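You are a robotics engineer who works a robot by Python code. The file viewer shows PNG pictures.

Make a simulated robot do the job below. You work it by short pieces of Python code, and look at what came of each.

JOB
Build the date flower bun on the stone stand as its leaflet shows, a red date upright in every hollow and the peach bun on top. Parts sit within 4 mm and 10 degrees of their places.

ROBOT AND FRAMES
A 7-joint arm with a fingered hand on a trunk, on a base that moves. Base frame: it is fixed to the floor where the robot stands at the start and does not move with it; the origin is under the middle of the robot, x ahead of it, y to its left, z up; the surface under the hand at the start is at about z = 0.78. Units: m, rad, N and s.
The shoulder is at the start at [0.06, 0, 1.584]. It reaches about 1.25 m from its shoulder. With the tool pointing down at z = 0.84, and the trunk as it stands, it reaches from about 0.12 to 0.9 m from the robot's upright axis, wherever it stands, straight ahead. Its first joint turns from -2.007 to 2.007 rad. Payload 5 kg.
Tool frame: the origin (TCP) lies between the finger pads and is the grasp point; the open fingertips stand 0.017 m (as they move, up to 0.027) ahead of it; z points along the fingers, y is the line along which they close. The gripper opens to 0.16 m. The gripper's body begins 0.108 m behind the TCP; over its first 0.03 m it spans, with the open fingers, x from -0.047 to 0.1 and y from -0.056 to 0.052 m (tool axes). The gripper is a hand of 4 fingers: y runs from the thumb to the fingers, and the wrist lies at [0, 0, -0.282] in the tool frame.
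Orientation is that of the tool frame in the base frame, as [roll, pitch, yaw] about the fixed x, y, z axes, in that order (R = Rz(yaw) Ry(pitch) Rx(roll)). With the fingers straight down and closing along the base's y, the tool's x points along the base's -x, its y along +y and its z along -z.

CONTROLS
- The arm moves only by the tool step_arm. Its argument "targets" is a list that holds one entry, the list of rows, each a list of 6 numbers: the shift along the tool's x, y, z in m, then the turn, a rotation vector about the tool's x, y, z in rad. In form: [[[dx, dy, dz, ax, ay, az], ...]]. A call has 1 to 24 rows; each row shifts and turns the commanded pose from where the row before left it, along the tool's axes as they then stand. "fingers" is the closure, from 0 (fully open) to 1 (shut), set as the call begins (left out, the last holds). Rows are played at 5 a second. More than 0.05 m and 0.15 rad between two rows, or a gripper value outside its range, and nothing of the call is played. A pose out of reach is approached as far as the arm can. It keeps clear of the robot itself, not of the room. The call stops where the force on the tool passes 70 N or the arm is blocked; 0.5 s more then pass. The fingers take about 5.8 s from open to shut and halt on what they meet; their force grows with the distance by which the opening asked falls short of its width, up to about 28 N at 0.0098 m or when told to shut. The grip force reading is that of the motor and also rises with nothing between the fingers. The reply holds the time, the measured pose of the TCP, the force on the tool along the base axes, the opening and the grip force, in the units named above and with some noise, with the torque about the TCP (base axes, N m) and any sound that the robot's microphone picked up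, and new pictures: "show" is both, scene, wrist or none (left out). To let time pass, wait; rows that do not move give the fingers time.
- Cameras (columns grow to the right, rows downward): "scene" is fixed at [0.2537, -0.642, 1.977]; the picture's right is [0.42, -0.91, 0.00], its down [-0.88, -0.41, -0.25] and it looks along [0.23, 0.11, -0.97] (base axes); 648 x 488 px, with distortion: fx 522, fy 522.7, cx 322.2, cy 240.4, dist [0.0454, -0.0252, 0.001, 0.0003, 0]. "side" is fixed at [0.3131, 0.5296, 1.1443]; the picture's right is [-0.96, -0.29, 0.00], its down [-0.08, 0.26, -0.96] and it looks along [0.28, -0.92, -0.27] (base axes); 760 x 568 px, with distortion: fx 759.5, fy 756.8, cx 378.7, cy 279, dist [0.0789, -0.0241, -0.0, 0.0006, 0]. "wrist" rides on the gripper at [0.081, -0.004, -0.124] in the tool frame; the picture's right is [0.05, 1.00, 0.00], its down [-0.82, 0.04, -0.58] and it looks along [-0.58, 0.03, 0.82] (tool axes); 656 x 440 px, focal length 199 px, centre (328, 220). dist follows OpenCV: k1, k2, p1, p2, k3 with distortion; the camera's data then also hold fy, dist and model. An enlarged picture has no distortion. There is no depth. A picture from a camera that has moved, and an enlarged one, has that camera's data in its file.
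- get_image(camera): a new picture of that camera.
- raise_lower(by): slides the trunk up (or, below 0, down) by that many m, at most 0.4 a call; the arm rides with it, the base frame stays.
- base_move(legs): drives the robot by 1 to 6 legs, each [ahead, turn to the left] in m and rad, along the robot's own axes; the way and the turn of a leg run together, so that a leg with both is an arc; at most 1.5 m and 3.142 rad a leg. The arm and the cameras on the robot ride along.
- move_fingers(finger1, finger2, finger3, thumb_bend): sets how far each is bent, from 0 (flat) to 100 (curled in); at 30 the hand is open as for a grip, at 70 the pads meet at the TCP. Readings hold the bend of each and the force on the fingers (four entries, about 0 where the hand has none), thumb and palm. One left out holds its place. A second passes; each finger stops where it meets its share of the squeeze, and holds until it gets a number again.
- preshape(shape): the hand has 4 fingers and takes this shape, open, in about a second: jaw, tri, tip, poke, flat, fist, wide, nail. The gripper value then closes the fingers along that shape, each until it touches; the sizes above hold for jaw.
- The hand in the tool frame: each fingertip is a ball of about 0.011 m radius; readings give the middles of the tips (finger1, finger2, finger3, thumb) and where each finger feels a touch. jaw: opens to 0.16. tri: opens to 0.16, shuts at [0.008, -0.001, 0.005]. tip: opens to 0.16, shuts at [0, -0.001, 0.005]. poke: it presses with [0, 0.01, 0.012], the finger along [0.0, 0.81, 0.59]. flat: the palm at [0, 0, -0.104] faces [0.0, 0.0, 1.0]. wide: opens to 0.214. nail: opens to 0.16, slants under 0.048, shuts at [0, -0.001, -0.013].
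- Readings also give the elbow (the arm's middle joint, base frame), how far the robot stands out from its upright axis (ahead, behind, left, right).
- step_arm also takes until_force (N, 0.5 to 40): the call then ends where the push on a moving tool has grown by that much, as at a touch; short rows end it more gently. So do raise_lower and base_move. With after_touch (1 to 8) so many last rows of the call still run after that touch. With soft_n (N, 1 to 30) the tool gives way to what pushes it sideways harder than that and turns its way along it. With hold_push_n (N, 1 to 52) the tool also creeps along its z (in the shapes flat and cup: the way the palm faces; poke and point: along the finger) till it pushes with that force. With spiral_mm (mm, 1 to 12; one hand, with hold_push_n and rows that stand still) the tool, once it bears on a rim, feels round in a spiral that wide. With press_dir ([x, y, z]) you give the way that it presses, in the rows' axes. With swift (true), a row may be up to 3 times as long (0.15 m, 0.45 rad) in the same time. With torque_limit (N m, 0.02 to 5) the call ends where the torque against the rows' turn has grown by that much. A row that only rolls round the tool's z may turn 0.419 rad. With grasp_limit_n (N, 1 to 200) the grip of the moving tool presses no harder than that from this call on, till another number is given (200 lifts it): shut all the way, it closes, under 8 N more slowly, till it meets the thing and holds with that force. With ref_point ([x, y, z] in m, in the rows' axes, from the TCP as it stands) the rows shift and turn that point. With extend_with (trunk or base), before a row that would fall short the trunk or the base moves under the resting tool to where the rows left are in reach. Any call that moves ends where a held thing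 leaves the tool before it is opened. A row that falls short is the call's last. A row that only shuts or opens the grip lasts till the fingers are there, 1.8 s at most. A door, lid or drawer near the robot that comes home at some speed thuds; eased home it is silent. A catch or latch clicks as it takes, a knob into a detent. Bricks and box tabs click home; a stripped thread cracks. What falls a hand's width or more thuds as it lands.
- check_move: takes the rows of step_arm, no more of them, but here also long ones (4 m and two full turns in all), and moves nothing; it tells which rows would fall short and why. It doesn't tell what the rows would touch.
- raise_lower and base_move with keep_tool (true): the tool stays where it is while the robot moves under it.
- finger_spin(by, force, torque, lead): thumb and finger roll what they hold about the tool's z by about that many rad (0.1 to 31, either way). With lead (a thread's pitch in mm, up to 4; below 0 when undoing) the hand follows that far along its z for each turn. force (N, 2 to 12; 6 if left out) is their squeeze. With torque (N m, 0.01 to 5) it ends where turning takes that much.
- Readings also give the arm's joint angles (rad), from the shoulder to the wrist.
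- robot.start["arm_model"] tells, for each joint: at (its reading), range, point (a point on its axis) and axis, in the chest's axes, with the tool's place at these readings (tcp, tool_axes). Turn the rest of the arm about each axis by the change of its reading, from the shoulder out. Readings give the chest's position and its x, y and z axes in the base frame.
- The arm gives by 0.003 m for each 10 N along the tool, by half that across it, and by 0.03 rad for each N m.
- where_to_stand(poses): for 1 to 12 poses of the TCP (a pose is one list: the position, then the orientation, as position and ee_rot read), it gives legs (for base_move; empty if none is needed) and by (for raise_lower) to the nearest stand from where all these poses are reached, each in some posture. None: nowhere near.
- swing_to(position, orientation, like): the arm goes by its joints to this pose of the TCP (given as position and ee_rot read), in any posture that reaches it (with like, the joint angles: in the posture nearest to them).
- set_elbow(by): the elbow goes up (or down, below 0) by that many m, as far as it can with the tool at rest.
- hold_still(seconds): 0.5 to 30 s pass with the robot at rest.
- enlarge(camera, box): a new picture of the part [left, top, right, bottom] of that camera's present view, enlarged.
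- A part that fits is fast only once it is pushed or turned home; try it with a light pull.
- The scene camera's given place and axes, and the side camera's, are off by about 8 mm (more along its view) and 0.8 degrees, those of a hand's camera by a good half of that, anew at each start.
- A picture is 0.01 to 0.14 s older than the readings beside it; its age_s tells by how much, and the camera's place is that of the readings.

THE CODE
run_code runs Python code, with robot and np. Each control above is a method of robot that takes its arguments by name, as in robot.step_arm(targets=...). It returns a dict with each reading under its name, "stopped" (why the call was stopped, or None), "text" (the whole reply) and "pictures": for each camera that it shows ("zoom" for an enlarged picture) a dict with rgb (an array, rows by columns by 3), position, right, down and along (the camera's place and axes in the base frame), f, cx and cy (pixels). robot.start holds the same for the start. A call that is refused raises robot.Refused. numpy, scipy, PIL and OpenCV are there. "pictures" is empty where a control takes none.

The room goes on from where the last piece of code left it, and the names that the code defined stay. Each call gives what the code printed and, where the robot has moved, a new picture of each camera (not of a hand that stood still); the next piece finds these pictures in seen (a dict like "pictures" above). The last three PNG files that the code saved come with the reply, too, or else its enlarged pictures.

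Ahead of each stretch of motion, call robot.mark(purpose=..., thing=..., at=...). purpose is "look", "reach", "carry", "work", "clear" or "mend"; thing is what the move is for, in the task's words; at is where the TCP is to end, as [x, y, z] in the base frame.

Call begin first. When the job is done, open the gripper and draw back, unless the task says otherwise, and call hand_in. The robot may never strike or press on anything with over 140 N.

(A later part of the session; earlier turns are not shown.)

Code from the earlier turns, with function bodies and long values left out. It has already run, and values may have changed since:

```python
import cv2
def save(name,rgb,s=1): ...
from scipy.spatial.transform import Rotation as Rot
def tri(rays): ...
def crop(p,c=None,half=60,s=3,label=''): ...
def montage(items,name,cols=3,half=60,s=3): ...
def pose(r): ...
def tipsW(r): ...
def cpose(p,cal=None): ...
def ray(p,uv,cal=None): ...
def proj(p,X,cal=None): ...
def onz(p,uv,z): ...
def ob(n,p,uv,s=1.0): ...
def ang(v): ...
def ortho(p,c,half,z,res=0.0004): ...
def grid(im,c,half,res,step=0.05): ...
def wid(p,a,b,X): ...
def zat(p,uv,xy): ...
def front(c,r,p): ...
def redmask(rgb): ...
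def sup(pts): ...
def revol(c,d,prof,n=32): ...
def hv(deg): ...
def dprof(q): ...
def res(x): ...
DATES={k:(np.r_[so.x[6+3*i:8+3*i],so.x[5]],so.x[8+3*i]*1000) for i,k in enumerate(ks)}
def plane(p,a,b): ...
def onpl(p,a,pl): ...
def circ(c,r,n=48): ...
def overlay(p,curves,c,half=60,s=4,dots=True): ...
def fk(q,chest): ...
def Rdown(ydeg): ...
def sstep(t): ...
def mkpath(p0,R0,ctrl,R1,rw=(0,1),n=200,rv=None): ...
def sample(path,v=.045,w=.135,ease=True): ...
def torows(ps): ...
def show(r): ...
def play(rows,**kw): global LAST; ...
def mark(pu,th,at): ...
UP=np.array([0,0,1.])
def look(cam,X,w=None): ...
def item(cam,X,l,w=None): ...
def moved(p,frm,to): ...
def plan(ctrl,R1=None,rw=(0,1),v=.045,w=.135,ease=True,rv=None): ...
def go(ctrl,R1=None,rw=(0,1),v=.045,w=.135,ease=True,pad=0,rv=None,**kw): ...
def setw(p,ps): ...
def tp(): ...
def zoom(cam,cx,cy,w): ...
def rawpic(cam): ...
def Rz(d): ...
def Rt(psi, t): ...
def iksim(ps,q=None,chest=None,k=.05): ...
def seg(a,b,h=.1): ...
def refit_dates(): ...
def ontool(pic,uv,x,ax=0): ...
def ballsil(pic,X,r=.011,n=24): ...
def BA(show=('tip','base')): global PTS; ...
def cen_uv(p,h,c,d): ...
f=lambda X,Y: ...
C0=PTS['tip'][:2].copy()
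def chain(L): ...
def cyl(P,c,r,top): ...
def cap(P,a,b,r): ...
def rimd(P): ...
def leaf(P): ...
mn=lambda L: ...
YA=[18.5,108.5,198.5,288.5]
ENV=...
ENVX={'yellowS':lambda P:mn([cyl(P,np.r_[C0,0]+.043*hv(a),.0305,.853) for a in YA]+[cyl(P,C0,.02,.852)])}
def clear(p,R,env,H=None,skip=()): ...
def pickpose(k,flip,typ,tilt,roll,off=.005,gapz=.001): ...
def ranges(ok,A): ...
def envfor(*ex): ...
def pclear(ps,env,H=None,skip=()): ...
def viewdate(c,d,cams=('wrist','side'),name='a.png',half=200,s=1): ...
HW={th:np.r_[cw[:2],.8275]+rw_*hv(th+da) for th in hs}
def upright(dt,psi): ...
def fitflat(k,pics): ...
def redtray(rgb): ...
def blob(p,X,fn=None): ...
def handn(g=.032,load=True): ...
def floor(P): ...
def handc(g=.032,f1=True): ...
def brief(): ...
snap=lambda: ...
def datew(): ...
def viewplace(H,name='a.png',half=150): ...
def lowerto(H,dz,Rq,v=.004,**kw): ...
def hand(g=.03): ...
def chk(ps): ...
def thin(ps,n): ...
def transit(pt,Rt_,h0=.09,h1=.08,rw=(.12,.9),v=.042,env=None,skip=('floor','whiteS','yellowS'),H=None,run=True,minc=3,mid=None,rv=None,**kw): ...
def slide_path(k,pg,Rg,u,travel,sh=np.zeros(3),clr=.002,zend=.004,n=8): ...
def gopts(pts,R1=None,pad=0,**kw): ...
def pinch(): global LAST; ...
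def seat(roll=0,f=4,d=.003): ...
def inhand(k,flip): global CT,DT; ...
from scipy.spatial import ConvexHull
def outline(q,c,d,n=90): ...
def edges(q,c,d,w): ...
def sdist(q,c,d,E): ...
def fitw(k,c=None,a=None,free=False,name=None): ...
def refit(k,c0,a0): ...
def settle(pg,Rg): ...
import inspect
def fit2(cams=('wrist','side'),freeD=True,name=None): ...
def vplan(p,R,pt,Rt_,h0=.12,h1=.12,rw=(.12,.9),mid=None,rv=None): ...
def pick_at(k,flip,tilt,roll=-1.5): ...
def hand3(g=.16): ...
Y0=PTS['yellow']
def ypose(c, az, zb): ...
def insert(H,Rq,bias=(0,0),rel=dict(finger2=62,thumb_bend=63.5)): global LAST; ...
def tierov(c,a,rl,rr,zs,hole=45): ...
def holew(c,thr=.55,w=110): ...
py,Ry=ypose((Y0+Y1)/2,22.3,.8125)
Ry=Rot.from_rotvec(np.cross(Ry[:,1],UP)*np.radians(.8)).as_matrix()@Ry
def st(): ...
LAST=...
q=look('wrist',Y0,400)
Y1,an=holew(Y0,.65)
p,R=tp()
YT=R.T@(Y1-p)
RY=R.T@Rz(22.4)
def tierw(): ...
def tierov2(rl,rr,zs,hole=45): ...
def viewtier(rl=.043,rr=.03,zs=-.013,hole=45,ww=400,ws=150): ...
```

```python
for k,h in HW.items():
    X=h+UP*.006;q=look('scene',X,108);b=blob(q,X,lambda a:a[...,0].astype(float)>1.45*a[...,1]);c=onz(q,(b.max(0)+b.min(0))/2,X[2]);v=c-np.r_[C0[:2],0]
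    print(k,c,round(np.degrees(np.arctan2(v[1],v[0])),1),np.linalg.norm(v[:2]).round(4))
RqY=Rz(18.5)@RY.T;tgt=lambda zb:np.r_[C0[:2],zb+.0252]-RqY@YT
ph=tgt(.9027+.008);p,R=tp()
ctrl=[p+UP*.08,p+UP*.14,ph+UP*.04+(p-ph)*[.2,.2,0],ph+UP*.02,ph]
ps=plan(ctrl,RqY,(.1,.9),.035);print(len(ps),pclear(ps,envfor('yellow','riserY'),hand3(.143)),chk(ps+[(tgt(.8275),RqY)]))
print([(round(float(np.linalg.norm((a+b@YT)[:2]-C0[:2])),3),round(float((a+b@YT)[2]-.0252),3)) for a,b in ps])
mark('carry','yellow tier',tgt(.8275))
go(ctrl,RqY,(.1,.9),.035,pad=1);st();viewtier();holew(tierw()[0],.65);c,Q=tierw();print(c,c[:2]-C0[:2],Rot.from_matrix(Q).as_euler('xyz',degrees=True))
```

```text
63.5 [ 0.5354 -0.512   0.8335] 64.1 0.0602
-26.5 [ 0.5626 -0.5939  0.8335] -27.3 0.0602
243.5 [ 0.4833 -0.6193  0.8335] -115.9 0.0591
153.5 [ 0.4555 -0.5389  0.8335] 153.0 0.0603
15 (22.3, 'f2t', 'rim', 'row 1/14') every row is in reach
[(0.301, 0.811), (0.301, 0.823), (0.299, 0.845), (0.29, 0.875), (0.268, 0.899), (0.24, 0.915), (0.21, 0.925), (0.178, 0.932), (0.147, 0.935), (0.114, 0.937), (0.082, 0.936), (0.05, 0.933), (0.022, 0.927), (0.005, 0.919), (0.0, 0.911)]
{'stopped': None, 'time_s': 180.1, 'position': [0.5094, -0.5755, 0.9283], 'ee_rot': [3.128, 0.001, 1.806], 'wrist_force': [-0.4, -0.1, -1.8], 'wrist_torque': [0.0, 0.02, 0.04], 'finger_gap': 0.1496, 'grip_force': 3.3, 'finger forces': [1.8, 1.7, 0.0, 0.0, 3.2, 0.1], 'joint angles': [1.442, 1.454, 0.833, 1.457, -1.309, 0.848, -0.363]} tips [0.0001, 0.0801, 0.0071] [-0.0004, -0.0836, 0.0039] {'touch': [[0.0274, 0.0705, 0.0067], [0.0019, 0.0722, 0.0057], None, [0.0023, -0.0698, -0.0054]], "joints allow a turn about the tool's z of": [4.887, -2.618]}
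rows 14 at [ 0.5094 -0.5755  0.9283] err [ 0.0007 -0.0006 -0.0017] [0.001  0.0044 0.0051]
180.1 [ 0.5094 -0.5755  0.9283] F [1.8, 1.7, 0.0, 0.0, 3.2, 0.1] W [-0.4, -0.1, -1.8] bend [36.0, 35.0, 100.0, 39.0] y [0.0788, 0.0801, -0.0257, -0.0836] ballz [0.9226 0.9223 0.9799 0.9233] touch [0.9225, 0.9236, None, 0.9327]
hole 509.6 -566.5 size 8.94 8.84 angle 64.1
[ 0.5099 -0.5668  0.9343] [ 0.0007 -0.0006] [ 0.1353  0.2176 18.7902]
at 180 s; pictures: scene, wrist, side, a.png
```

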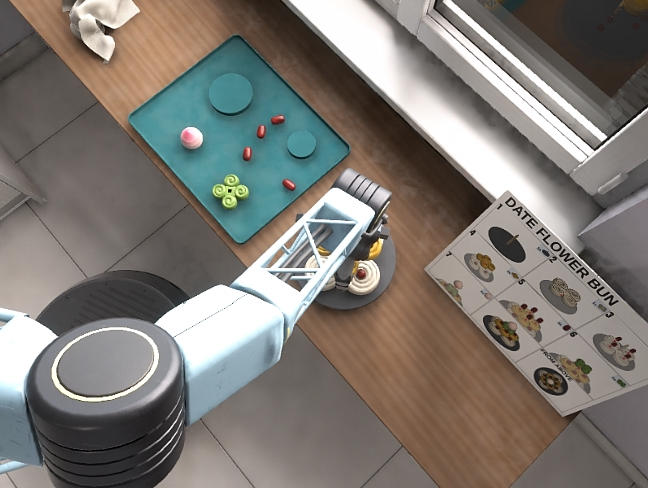

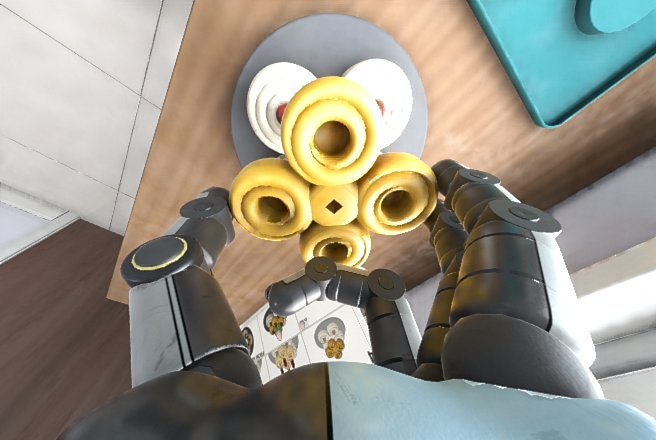

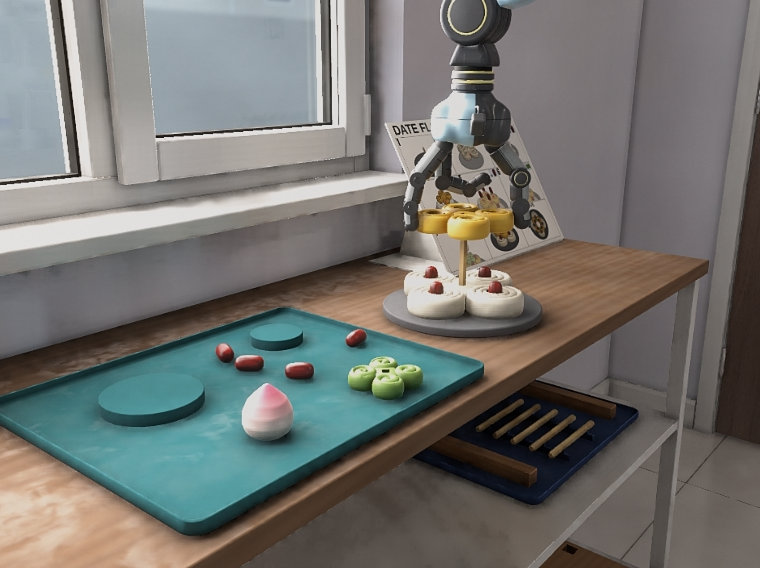

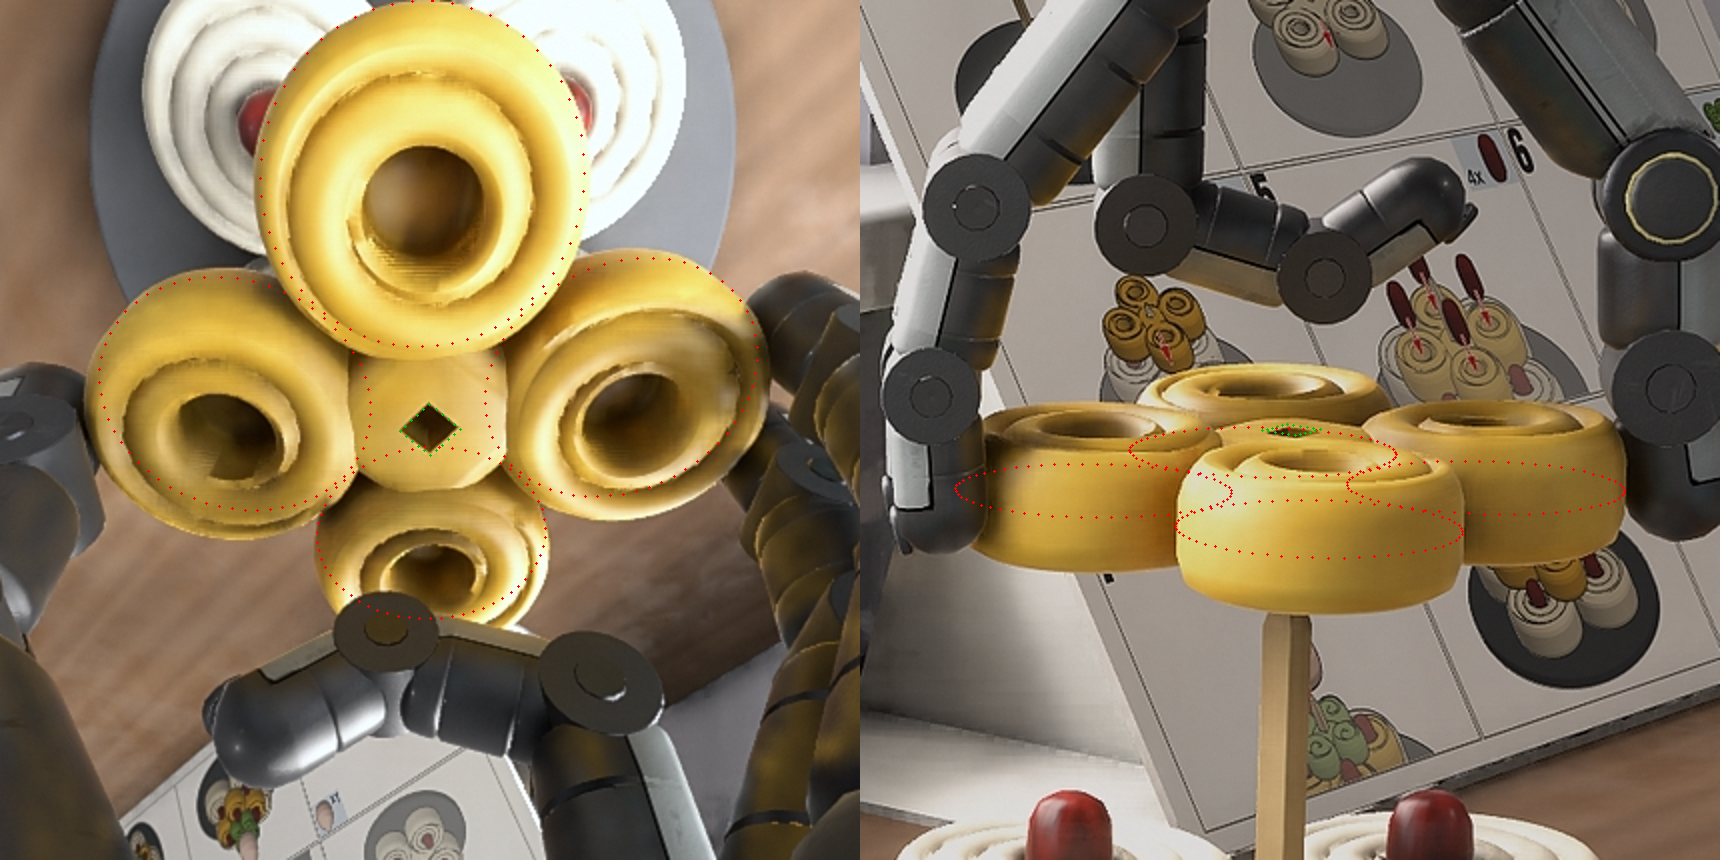

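```python
p,R=tp();t=tgt(.848)+[.0002,-.0002,0]
go([np.r_[t[:2],p[2]-.004],np.r_[t[:2],p[2]-.02],t],R,v=.005,ease=False,until_force=4);st();viewtier();c,Q=tierw();print(c,c[:2]-C0[:2],Rot.from_matrix(Q).as_euler('xyz',degrees=True))
```

```text
{'stopped': None, 'time_s': 183.1, 'position': [0.5088, -0.5751, 0.8681], 'ee_rot': [3.128, 0.001, 1.805], 'wrist_force': [2.2, -0.9, -1.4], 'wrist_torque': [-0.04, 0.01, -0.06], 'finger_gap': 0.1495, 'grip_force': 3.2, 'finger forces': [2.1, 2.1, 0.0, 0.0, 2.6, 0.1], 'joint angles': [1.41, 1.538, 0.791, 1.382, -1.337, 0.803, -0.37]} tips [0.0001, 0.0801, 0.0071] [-0.0004, -0.0836, 0.0039] {'touch': [[0.0264, 0.0703, 0.0055], [0.0022, 0.0733, 0.0052], None, [0.0022, -0.0698, -0.0047]], "joints allow a turn about the tool's z of": [4.887, -2.618]}
rows 13 at [ 0.5088 -0.5751  0.8681] err [-0.0001  0.      0.0008] [-0.     0.    -0.001]
183.1 [ 0.5088 -0.5751  0.8681] F [2.1, 2.1, 0.0, 0.0, 2.6, 0.1] W [2.2, -0.9, -1.4] bend [36.0, 34.0, 100.0, 39.0] y [0.0788, 0.0801, -0.0257, -0.0836] ballz [0.8624 0.8621 0.9197 0.8631] touch [0.8635, 0.8639, None, 0.8718]
[ 0.5093 -0.5664  0.8741] [ 0.0001 -0.0002] [ 0.1353  0.2176 18.7329]
at 183 s; pictures: scene, wrist, side, a.png
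```

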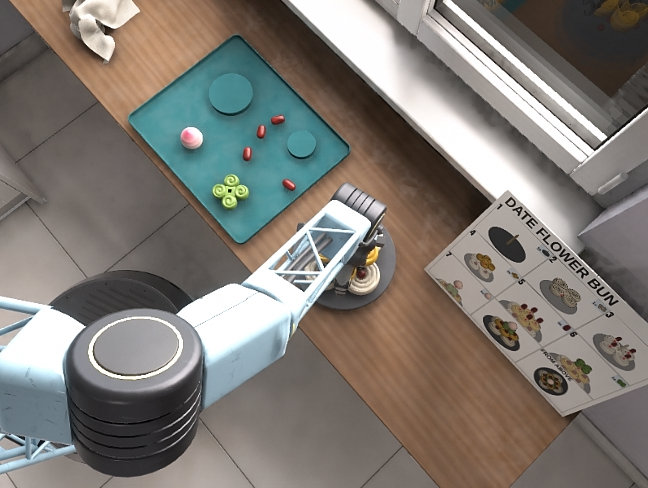

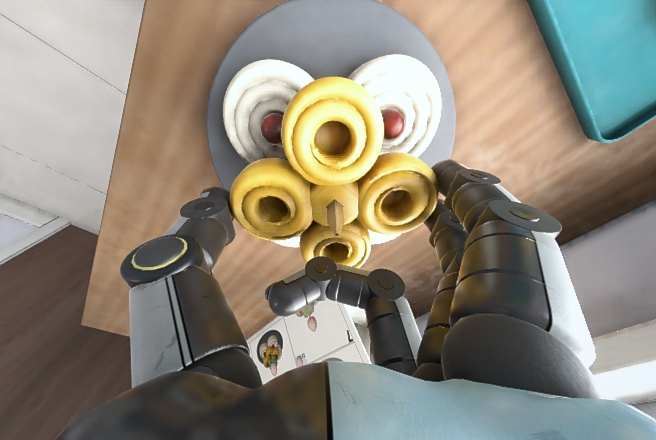

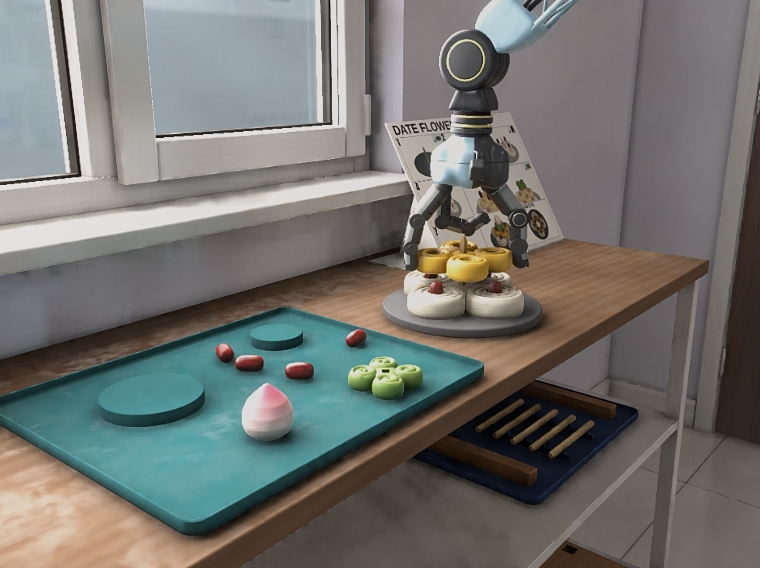

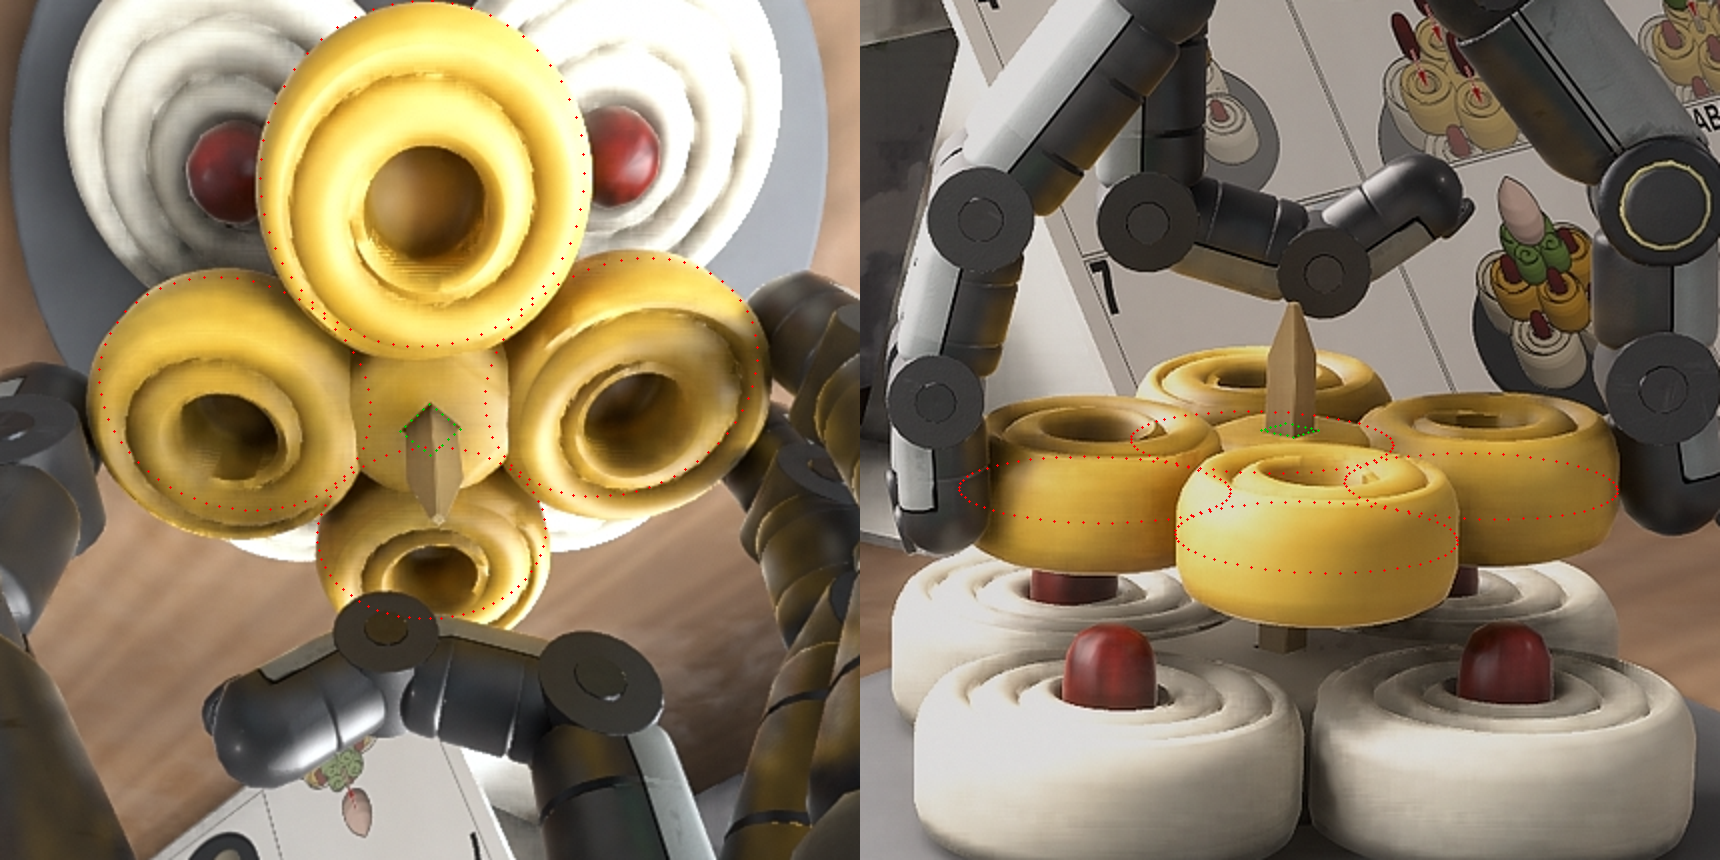

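```python
p,R=tp();t=np.r_[p[:2]+[.0005,-.0002],tgt(.8275)[2]-.0015]
gopts([p+(t-p)*s for s in(.2,.4,.58,.73,.84,.93,1)],until_force=3.5);st();viewtier();c,Q=tierw();print(c,c[:2]-C0[:2],Rot.from_matrix(Q).as_euler('xyz',degrees=True))
```

```text
{'stopped': None, 'time_s': 184.9, 'position': [0.5078, -0.5751, 0.847], 'ee_rot': [3.124, 0.001, 1.804], 'wrist_force': [-0.3, -1.5, 0.2], 'wrist_torque': [0.07, -0.07, -0.01], 'finger_gap': 0.1495, 'grip_force': 3.7, 'finger forces': [1.7, 1.7, 0.0, 0.0, 3.5, 0.0], 'joint angles': [1.401, 1.576, 0.787, 1.346, -1.353, 0.794, -0.377]} tips [0.0, 0.0808, 0.0082] [-0.0004, -0.0836, 0.0039] {'touch': [[0.0266, 0.0695, 0.0077], [0.0017, 0.0713, 0.0051], None, [0.0018, -0.0702, -0.0045]], "joints allow a turn about the tool's z of": [4.887, -2.618]}
err [-0.0015  0.0002  0.0017]
184.9 [ 0.5078 -0.5751  0.847 ] F [1.7, 1.7, 0.0, 0.0, 3.5, 0.0] W [-0.3, -1.5, 0.2] bend [36.0, 35.0, 100.0, 39.0] y [0.0788, 0.0808, -0.0257, -0.0836] ballz [0.8417 0.8402 0.8985 0.8416] touch [0.8405, 0.8432, None, 0.8503]
[ 0.5083 -0.5664  0.853 ] [-0.0009 -0.0002] [ 0.1141 -0.0106 18.6758]
at 185 s; pictures: scene, wrist, side, a.png
```

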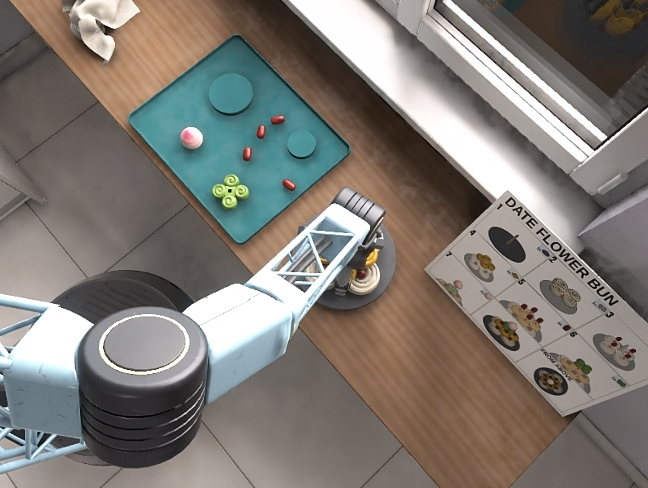

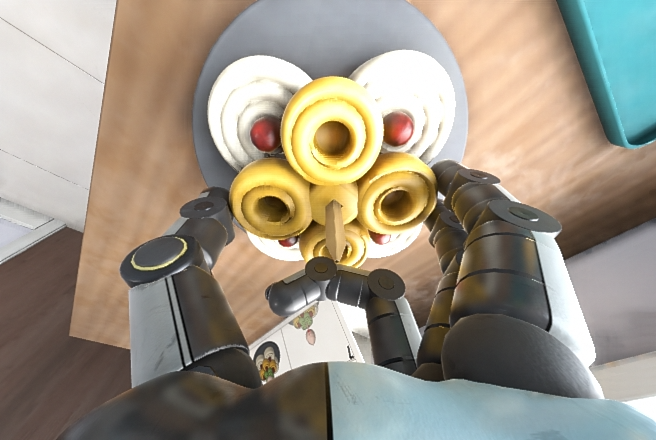

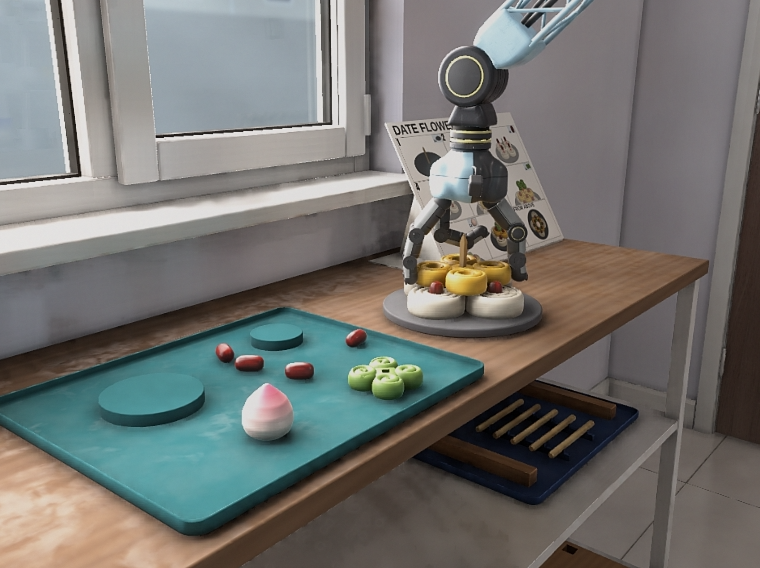

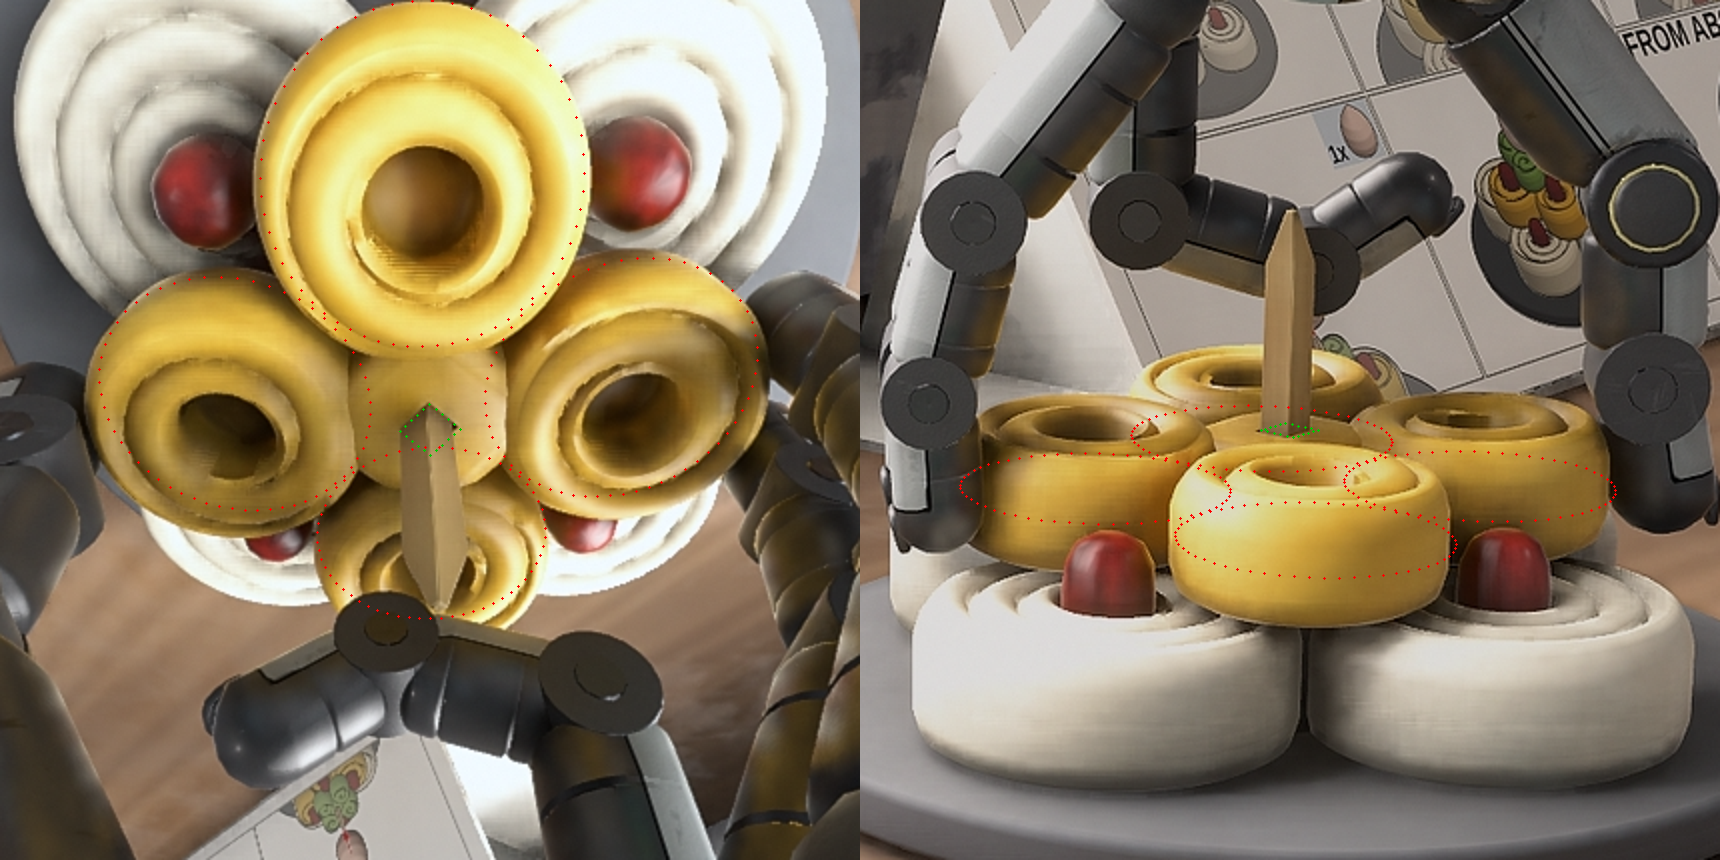

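```python
ENV.pop('yellow');ENV['yellowS']=ENVX['yellowS']
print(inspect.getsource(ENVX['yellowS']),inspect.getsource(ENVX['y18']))
HY={a:np.r_[C0[:2]+hv(a)[:2]*.043,.8545] for a in YA}
HAND=hand(.033)
for k in 'DEFG':
    for flip in(0,1):
        print(k,flip,round(DATES[k][1]+180*flip),[(t,)+tuple(np.round(x*1000,1) if isinstance(x,float) else x for x in clear(*pick_at(k,flip,t,-.5),envfor('d'+k),HAND,('floor',))) for t in(30,34,38)])
_,_,dt,ct=pickpose('G',0,'U',33,-.5,.0035)
YK={18.5:'y18',108.5:'y108',198.5:'y198',288.5:'y288'}
for a in YA:
    env={**ENV,**{v:ENVX[v] for kk,v in YK.items() if kk!=a}};out=[]
    for lean in range(0,360,10):
        Rq=upright(dt,lean);pq=HY[a]+UP*.013-Rq@ct;c=clear(pq,Rq,env,hand(.028),('yellowS',))
        if c[0]>.002: out.append('%d:%.0f'%(lean,c[0]*1000))
    print(a,' '.join(out))
```

```text
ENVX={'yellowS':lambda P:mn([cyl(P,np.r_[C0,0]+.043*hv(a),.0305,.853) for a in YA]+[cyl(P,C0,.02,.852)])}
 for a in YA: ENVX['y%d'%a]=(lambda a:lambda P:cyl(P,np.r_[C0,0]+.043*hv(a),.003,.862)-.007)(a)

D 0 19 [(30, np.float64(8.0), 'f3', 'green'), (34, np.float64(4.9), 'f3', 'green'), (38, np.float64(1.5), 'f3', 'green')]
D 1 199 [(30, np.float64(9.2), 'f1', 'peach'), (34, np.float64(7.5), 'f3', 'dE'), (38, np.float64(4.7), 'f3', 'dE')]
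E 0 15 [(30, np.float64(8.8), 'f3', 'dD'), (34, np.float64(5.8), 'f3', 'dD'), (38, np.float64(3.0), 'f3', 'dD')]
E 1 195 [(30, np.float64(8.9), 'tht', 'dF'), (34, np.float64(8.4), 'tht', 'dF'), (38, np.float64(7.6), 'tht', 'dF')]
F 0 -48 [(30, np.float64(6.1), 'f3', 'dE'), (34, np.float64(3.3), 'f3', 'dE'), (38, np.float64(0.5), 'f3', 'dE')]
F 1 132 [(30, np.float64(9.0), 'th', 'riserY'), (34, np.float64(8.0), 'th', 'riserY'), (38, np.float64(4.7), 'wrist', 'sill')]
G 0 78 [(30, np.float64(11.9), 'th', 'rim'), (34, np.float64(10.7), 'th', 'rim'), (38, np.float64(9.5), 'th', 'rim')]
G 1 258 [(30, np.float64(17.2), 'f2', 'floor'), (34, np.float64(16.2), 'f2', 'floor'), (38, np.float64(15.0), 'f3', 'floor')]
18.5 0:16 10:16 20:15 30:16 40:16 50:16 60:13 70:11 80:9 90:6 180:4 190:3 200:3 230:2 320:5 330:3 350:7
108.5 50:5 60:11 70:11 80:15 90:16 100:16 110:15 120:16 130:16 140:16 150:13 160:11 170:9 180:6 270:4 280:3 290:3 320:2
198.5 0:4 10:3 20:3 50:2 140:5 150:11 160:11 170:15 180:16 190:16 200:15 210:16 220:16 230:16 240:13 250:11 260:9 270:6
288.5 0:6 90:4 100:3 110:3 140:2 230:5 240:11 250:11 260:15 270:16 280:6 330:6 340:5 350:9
at 185 s; pictures: none, as the robot has not moved
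```

```python
def place_at(a,lean,tilt,dz=.013):
    _,_,dt,ct=pickpose('G',0,'U',tilt,-.5,.0035);Rq=upright(dt,lean);return HY[a]+UP*dz-Rq@np.array([0,.0026,.0142]),Rq
for tilt in(33,37,41):
    print(tilt,[(l,)+tuple(round(x*1000,1) if isinstance(x,float) else x for x in clear(*place_at(288.5,l,tilt),ENV,hand(.028),('yellowS',))) for l in(80,90,100,110,120,130)])
cur=(tp()[0]+UP*.07,tp()[1])
def chain_chk(poses,n=24):
    ps=[tp(),cur];m=(n-1)//len(poses)
    for P in poses: ps+=thin(vplan(*ps[-1],*P,.1,.12),m)[1:]
    return chk(ps)
print('G0->288/95',chain_chk([pick_at('G',0,38),place_at(288.5,95,38)]))
for l in(235,245,255): print('G1->288',l,chain_chk([pick_at('G',1,36),place_at(288.5,l,36)]))
for l in(150,165,180): print('F1->198',l,chain_chk([pick_at('F',1,33),place_at(198.5,l,33)]))
for l in(50,65,80): print('E0->18',l,chain_chk([pick_at('E',0,32),place_at(18.5,l,32)]))
for l in(65,80,100): print('D0->108',l,chain_chk([pick_at('D',0,32),place_at(108.5,l,32)]))
```

```text
33 [(80, -0.4, 'th', 'skewer'), (90, 4.5, 'f3', 'skewer'), (100, 4.4, 'f3', 'skewer'), (110, 4.6, 'f3', 'skewer'), (120, 4.5, 'f3', 'skewer'), (130, 4.3, 'f3', 'skewer')]
37 [(80, 0.3, 'th', 'skewer'), (90, 7.7, 'th', 'skewer'), (100, 7.9, 'f3', 'skewer'), (110, 8.2, 'f3', 'skewer'), (120, 7.9, 'f3', 'skewer'), (130, 7.4, 'f3', 'skewer')]
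41 [(80, 1.1, 'th', 'skewer'), (90, 8.5, 'th', 'skewer'), (100, 11.5, 'f3', 'skewer'), (110, 11.8, 'f3', 'skewer'), (120, 11.4, 'f3', 'skewer'), (130, 9.8, 'f2', 'skewer')]
G0->288/95 every row is in reach
G1->288 235 would fall short: row 19, 20, 21, 22, 23 (row 19: the arm would meet the robot's body; short by 0.008 m and 0.052 rad; the last pose is in reach with the trunk moved by -0.05 m; with extend_with the robot looks for a place from which the rows are in reach)
G1->288 245 would fall short: row 18, 19, 20, 21, 22, 23 (row 18: joint 7 at its end (1 is at the shoulder); short by 0.005 m and 0.035 rad; the last pose is in reach with the trunk moved by -0.1 m; with extend_with the robot looks for a place from which the rows are in reach)
G1->288 255 would fall short: row 18, 19, 20, 21, 22, 23 (row 18: joint 7 at its end (1 is at the shoulder); short by 0.018 m and 0.122 rad; the last pose is in reach with the trunk moved by -0.2 m; with extend_with the robot looks for a place from which the rows are in reach)
F1->198 150 would fall short: row 11, 12, 13 (row 11: the arm is stretched; short by 0.041 m and 0.017 rad; another posture of the arm reaches the last pose; with extend_with the robot looks for a place from which the rows are in reach)
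F1->198 165 would fall short: row 11, 12, 13 (row 11: the arm is stretched; short by 0.041 m and 0.017 rad; another posture of the arm reaches the last pose; with extend_with the robot looks for a place from which the rows are in reach)
F1->198 180 would fall short: row 11, 12, 13, 21 (row 11: the arm is stretched; short by 0.041 m and 0.017 rad; another posture of the arm reaches the last pose; with extend_with the robot looks for a place from which the rows are in reach)
E0->18 50 every row is in reach
E0->18 65 every row is in reach
E0->18 80 every row is in reach
D0->108 65 every row is in reach
D0->108 80 every row is in reach
D0->108 100 every row is in reach
at 185 s; pictures: scene, wrist, side
```

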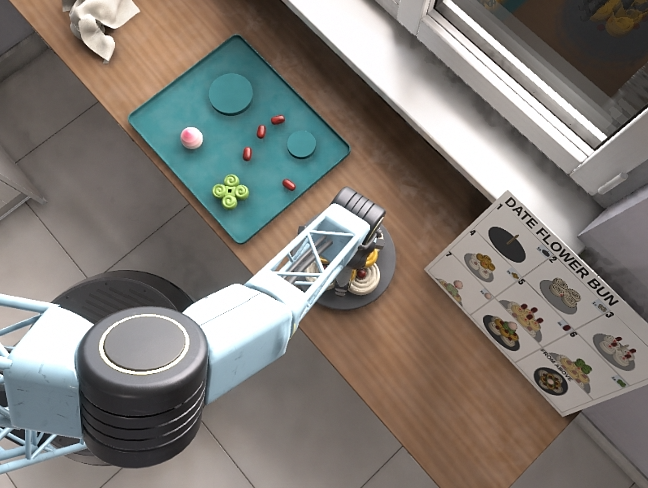

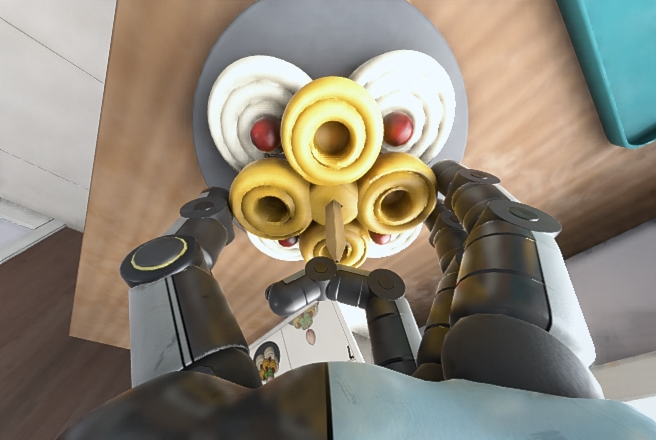

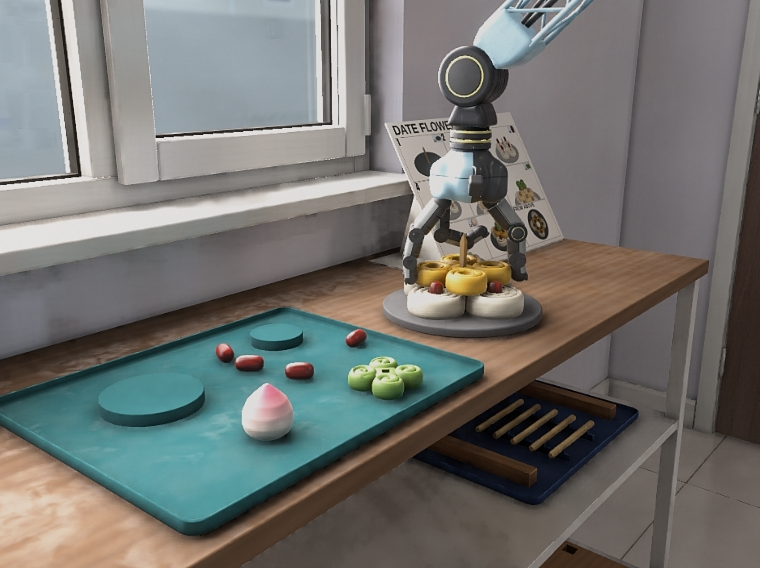

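```python
p,R=tp();pg,Rg=pick_at('G',0,38,-.5);pm=p+UP*.075+hv(61)*.045
mark('clear','yellow tier',pm)
LAST=robot.move_fingers(finger1=0,finger2=30,thumb_bend=31);st()
ctrl=[p+UP*.04,p+UP*.07,pm];Rm=R@Rot.from_rotvec(Rot.from_matrix(R.T@Rg).as_rotvec()*.15).as_matrix()
pc=pclear(plan(ctrl,Rm,(.5,1),.03),ENV,hand(.157),('whiteS','yellowS'));print(pc)
if max(LAST['finger forces'])<.4 and pc[0]>1:
    go(ctrl,Rm,(.5,1),.03);st()
    print(clear(*tp(),ENV,hand(.1)),clear(*tp(),ENV,hand(.03)))
```

```text
186.1 [ 0.5099 -0.5743  0.846 ] F [0.1, 0.1, 0.0, 0.0, 0.1, 0.0] W [-2.22, -0.71, 2.98] bend [13.0, 31.0, 100.0, 30.0] y [0.1123, 0.0893, -0.0257, -0.0931] ballz [0.8532 0.8398 0.8975 0.841 ] touch []
(14.4, 'f2', 'yellowS', 'row 1/6')
{'stopped': None, 'time_s': 187.7, 'position': [0.5278, -0.5377, 0.9215], 'ee_rot': [3.107, -0.096, 1.742], 'wrist_force': [0.7, -0.3, -0.9], 'wrist_torque': [-0.03, 0.01, 0.02], 'finger_gap': 0.2063, 'grip_force': 0.1, 'finger forces': [0.0, 0.1, 0.0, 0.0, 0.1, 0.0], 'joint angles': [1.424, 1.489, 0.862, 1.438, -1.223, 0.881, -0.346]} tips [0.0002, 0.0899, 0.0059] [0.0002, -0.092, 0.0042] {"joints allow a turn about the tool's z of": [4.712, -2.618]}
rows 6 at [ 0.5278 -0.5377  0.9215] err [-0.0018 -0.002  -0.0005] [-0.0019 -0.0025 -0.0006]
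187.7 [ 0.5278 -0.5377  0.9215] F [0.0, 0.1, 0.0, 0.0, 0.1, 0.0] W [0.7, -0.3, -0.9] bend [0.0, 30.0, 100.0, 31.0] y [0.1264, 0.0899, -0.0257, -0.092] ballz [0.9449 0.9187 0.9693 0.9142] touch []
(0.030165047986846705, 'tht', 'skewer') (0.011320556961737505, 'tht', 'skewer')
at 188 s; pictures: scene, wrist, side
```

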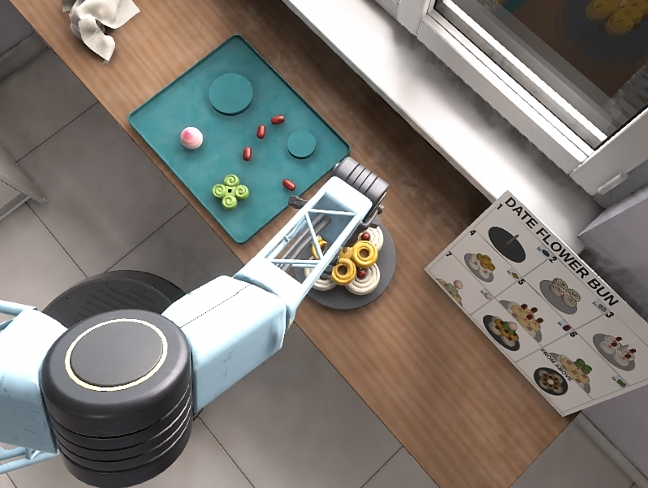

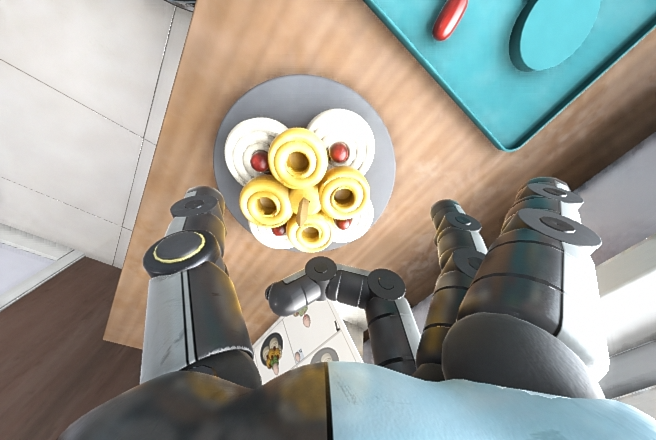

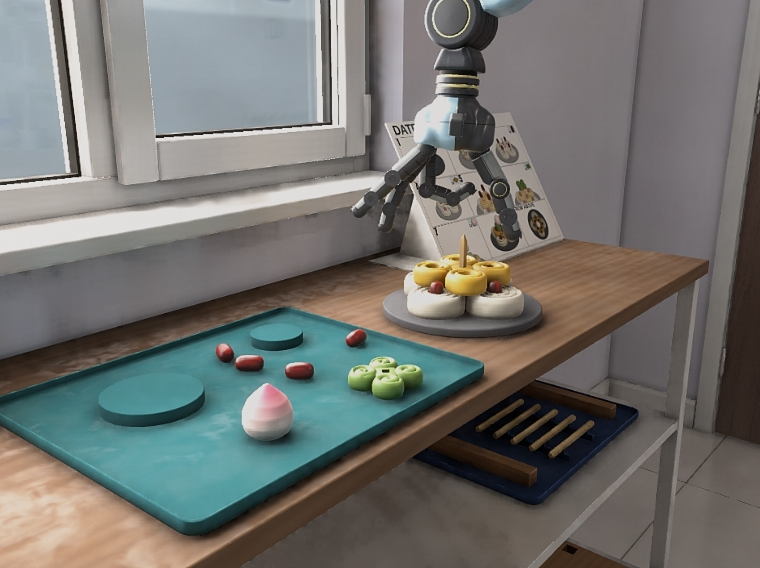

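```python
p,R=tp();ph=pg+UP*.022;ctrl=[p+UP*.02+hv(61)*.05,ph+UP*.1,ph+UP*.04,ph]
ps=plan(ctrl,Rg,(.05,.85),.025,.08);print(len(ps),[pclear(ps,ENV,hand(g),('floor',)) for g in(.14,.08,.03)],chk(ps))
qY=look('wrist',np.r_[C0[:2],.853],210)
mark('reach','red date',pg)
LAST=robot.move_fingers(finger2=62.5,thumb_bend=64.5);st()
go(ctrl,Rg,(.05,.85),.025,.08);brief()
print(refit('G',*DATES['G']));viewdate(DATES['G'][0],hv(DATES['G'][1]))
X=np.r_[C0[:2],.853];ov=[np.concatenate([circ(h-UP*.002,.011,24) for h in HY.values()])]
save('b.png',np.hstack([overlay(q,ov,X,210,2) for q in(qY,look('scene',X,108),look('side',X,170))]))
```

```text
15 [(13.3, 'f2t', 'riserY', 'row 14/14'), (23.2, 'tht', 'skewer', 'row 1/14'), (13.4, 'tht', 'skewer', 'row 1/14')] every row is in reach
189.0 [ 0.5278 -0.5377  0.9214] F [0.1, 0.0, 0.0, 0.0, 0.0, 0.0] W [-0.13, 0.0, -0.09] bend [0.0, 50.0, 100.0, 64.0] y [0.1264, 0.0474, -0.0257, -0.0454] ballz [0.9448 0.9085 0.9692 0.9076] touch []
{'stopped': None, 'time_s': 192.2, 'position': [0.6149, -0.3797, 0.828], 'ee_rot': [-3.138, -0.666, 1.368], 'wrist_force': [-0.5, 1.3, -0.2], 'wrist_torque': [-0.03, -0.02, -0.01], 'finger_gap': 0.1403, 'grip_force': 0.1, 'finger forces': [0.1, 0.1, 0.0, 0.0, 0.0, 0.0], 'joint angles': [1.326, 1.855, 1.033, 1.089, -0.822, 1.084, -0.367]} tips [0.0004, 0.0273, 0.0066] [0.0, -0.025, 0.0037] {"joints allow a turn about the tool's z of": [4.189, -0.524]}
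rows 14 at [ 0.6149 -0.3797  0.828 ] err [ 0.0027  0.0013 -0.0008] [ 0.0015 -0.0063  0.0006]
192.2 z 0.828 ballz [0.823  0.8252] y 0.0273 -0.025 F 0.1 0.0 W [-0.5, 1.3, -0.2] touch [None, None] [0.0, 62.0, 100.0, 64.0]
G fit [ 0.6158 -0.3749] 76.4 moved [ 0.     -0.0003] -2.1 n 81 rms 0.73 x3 -2.35
(array([ 0.6158, -0.3749,  0.7943]), np.float64(76.41077713009112))
at 192 s; pictures: scene, wrist, side, a.png
```

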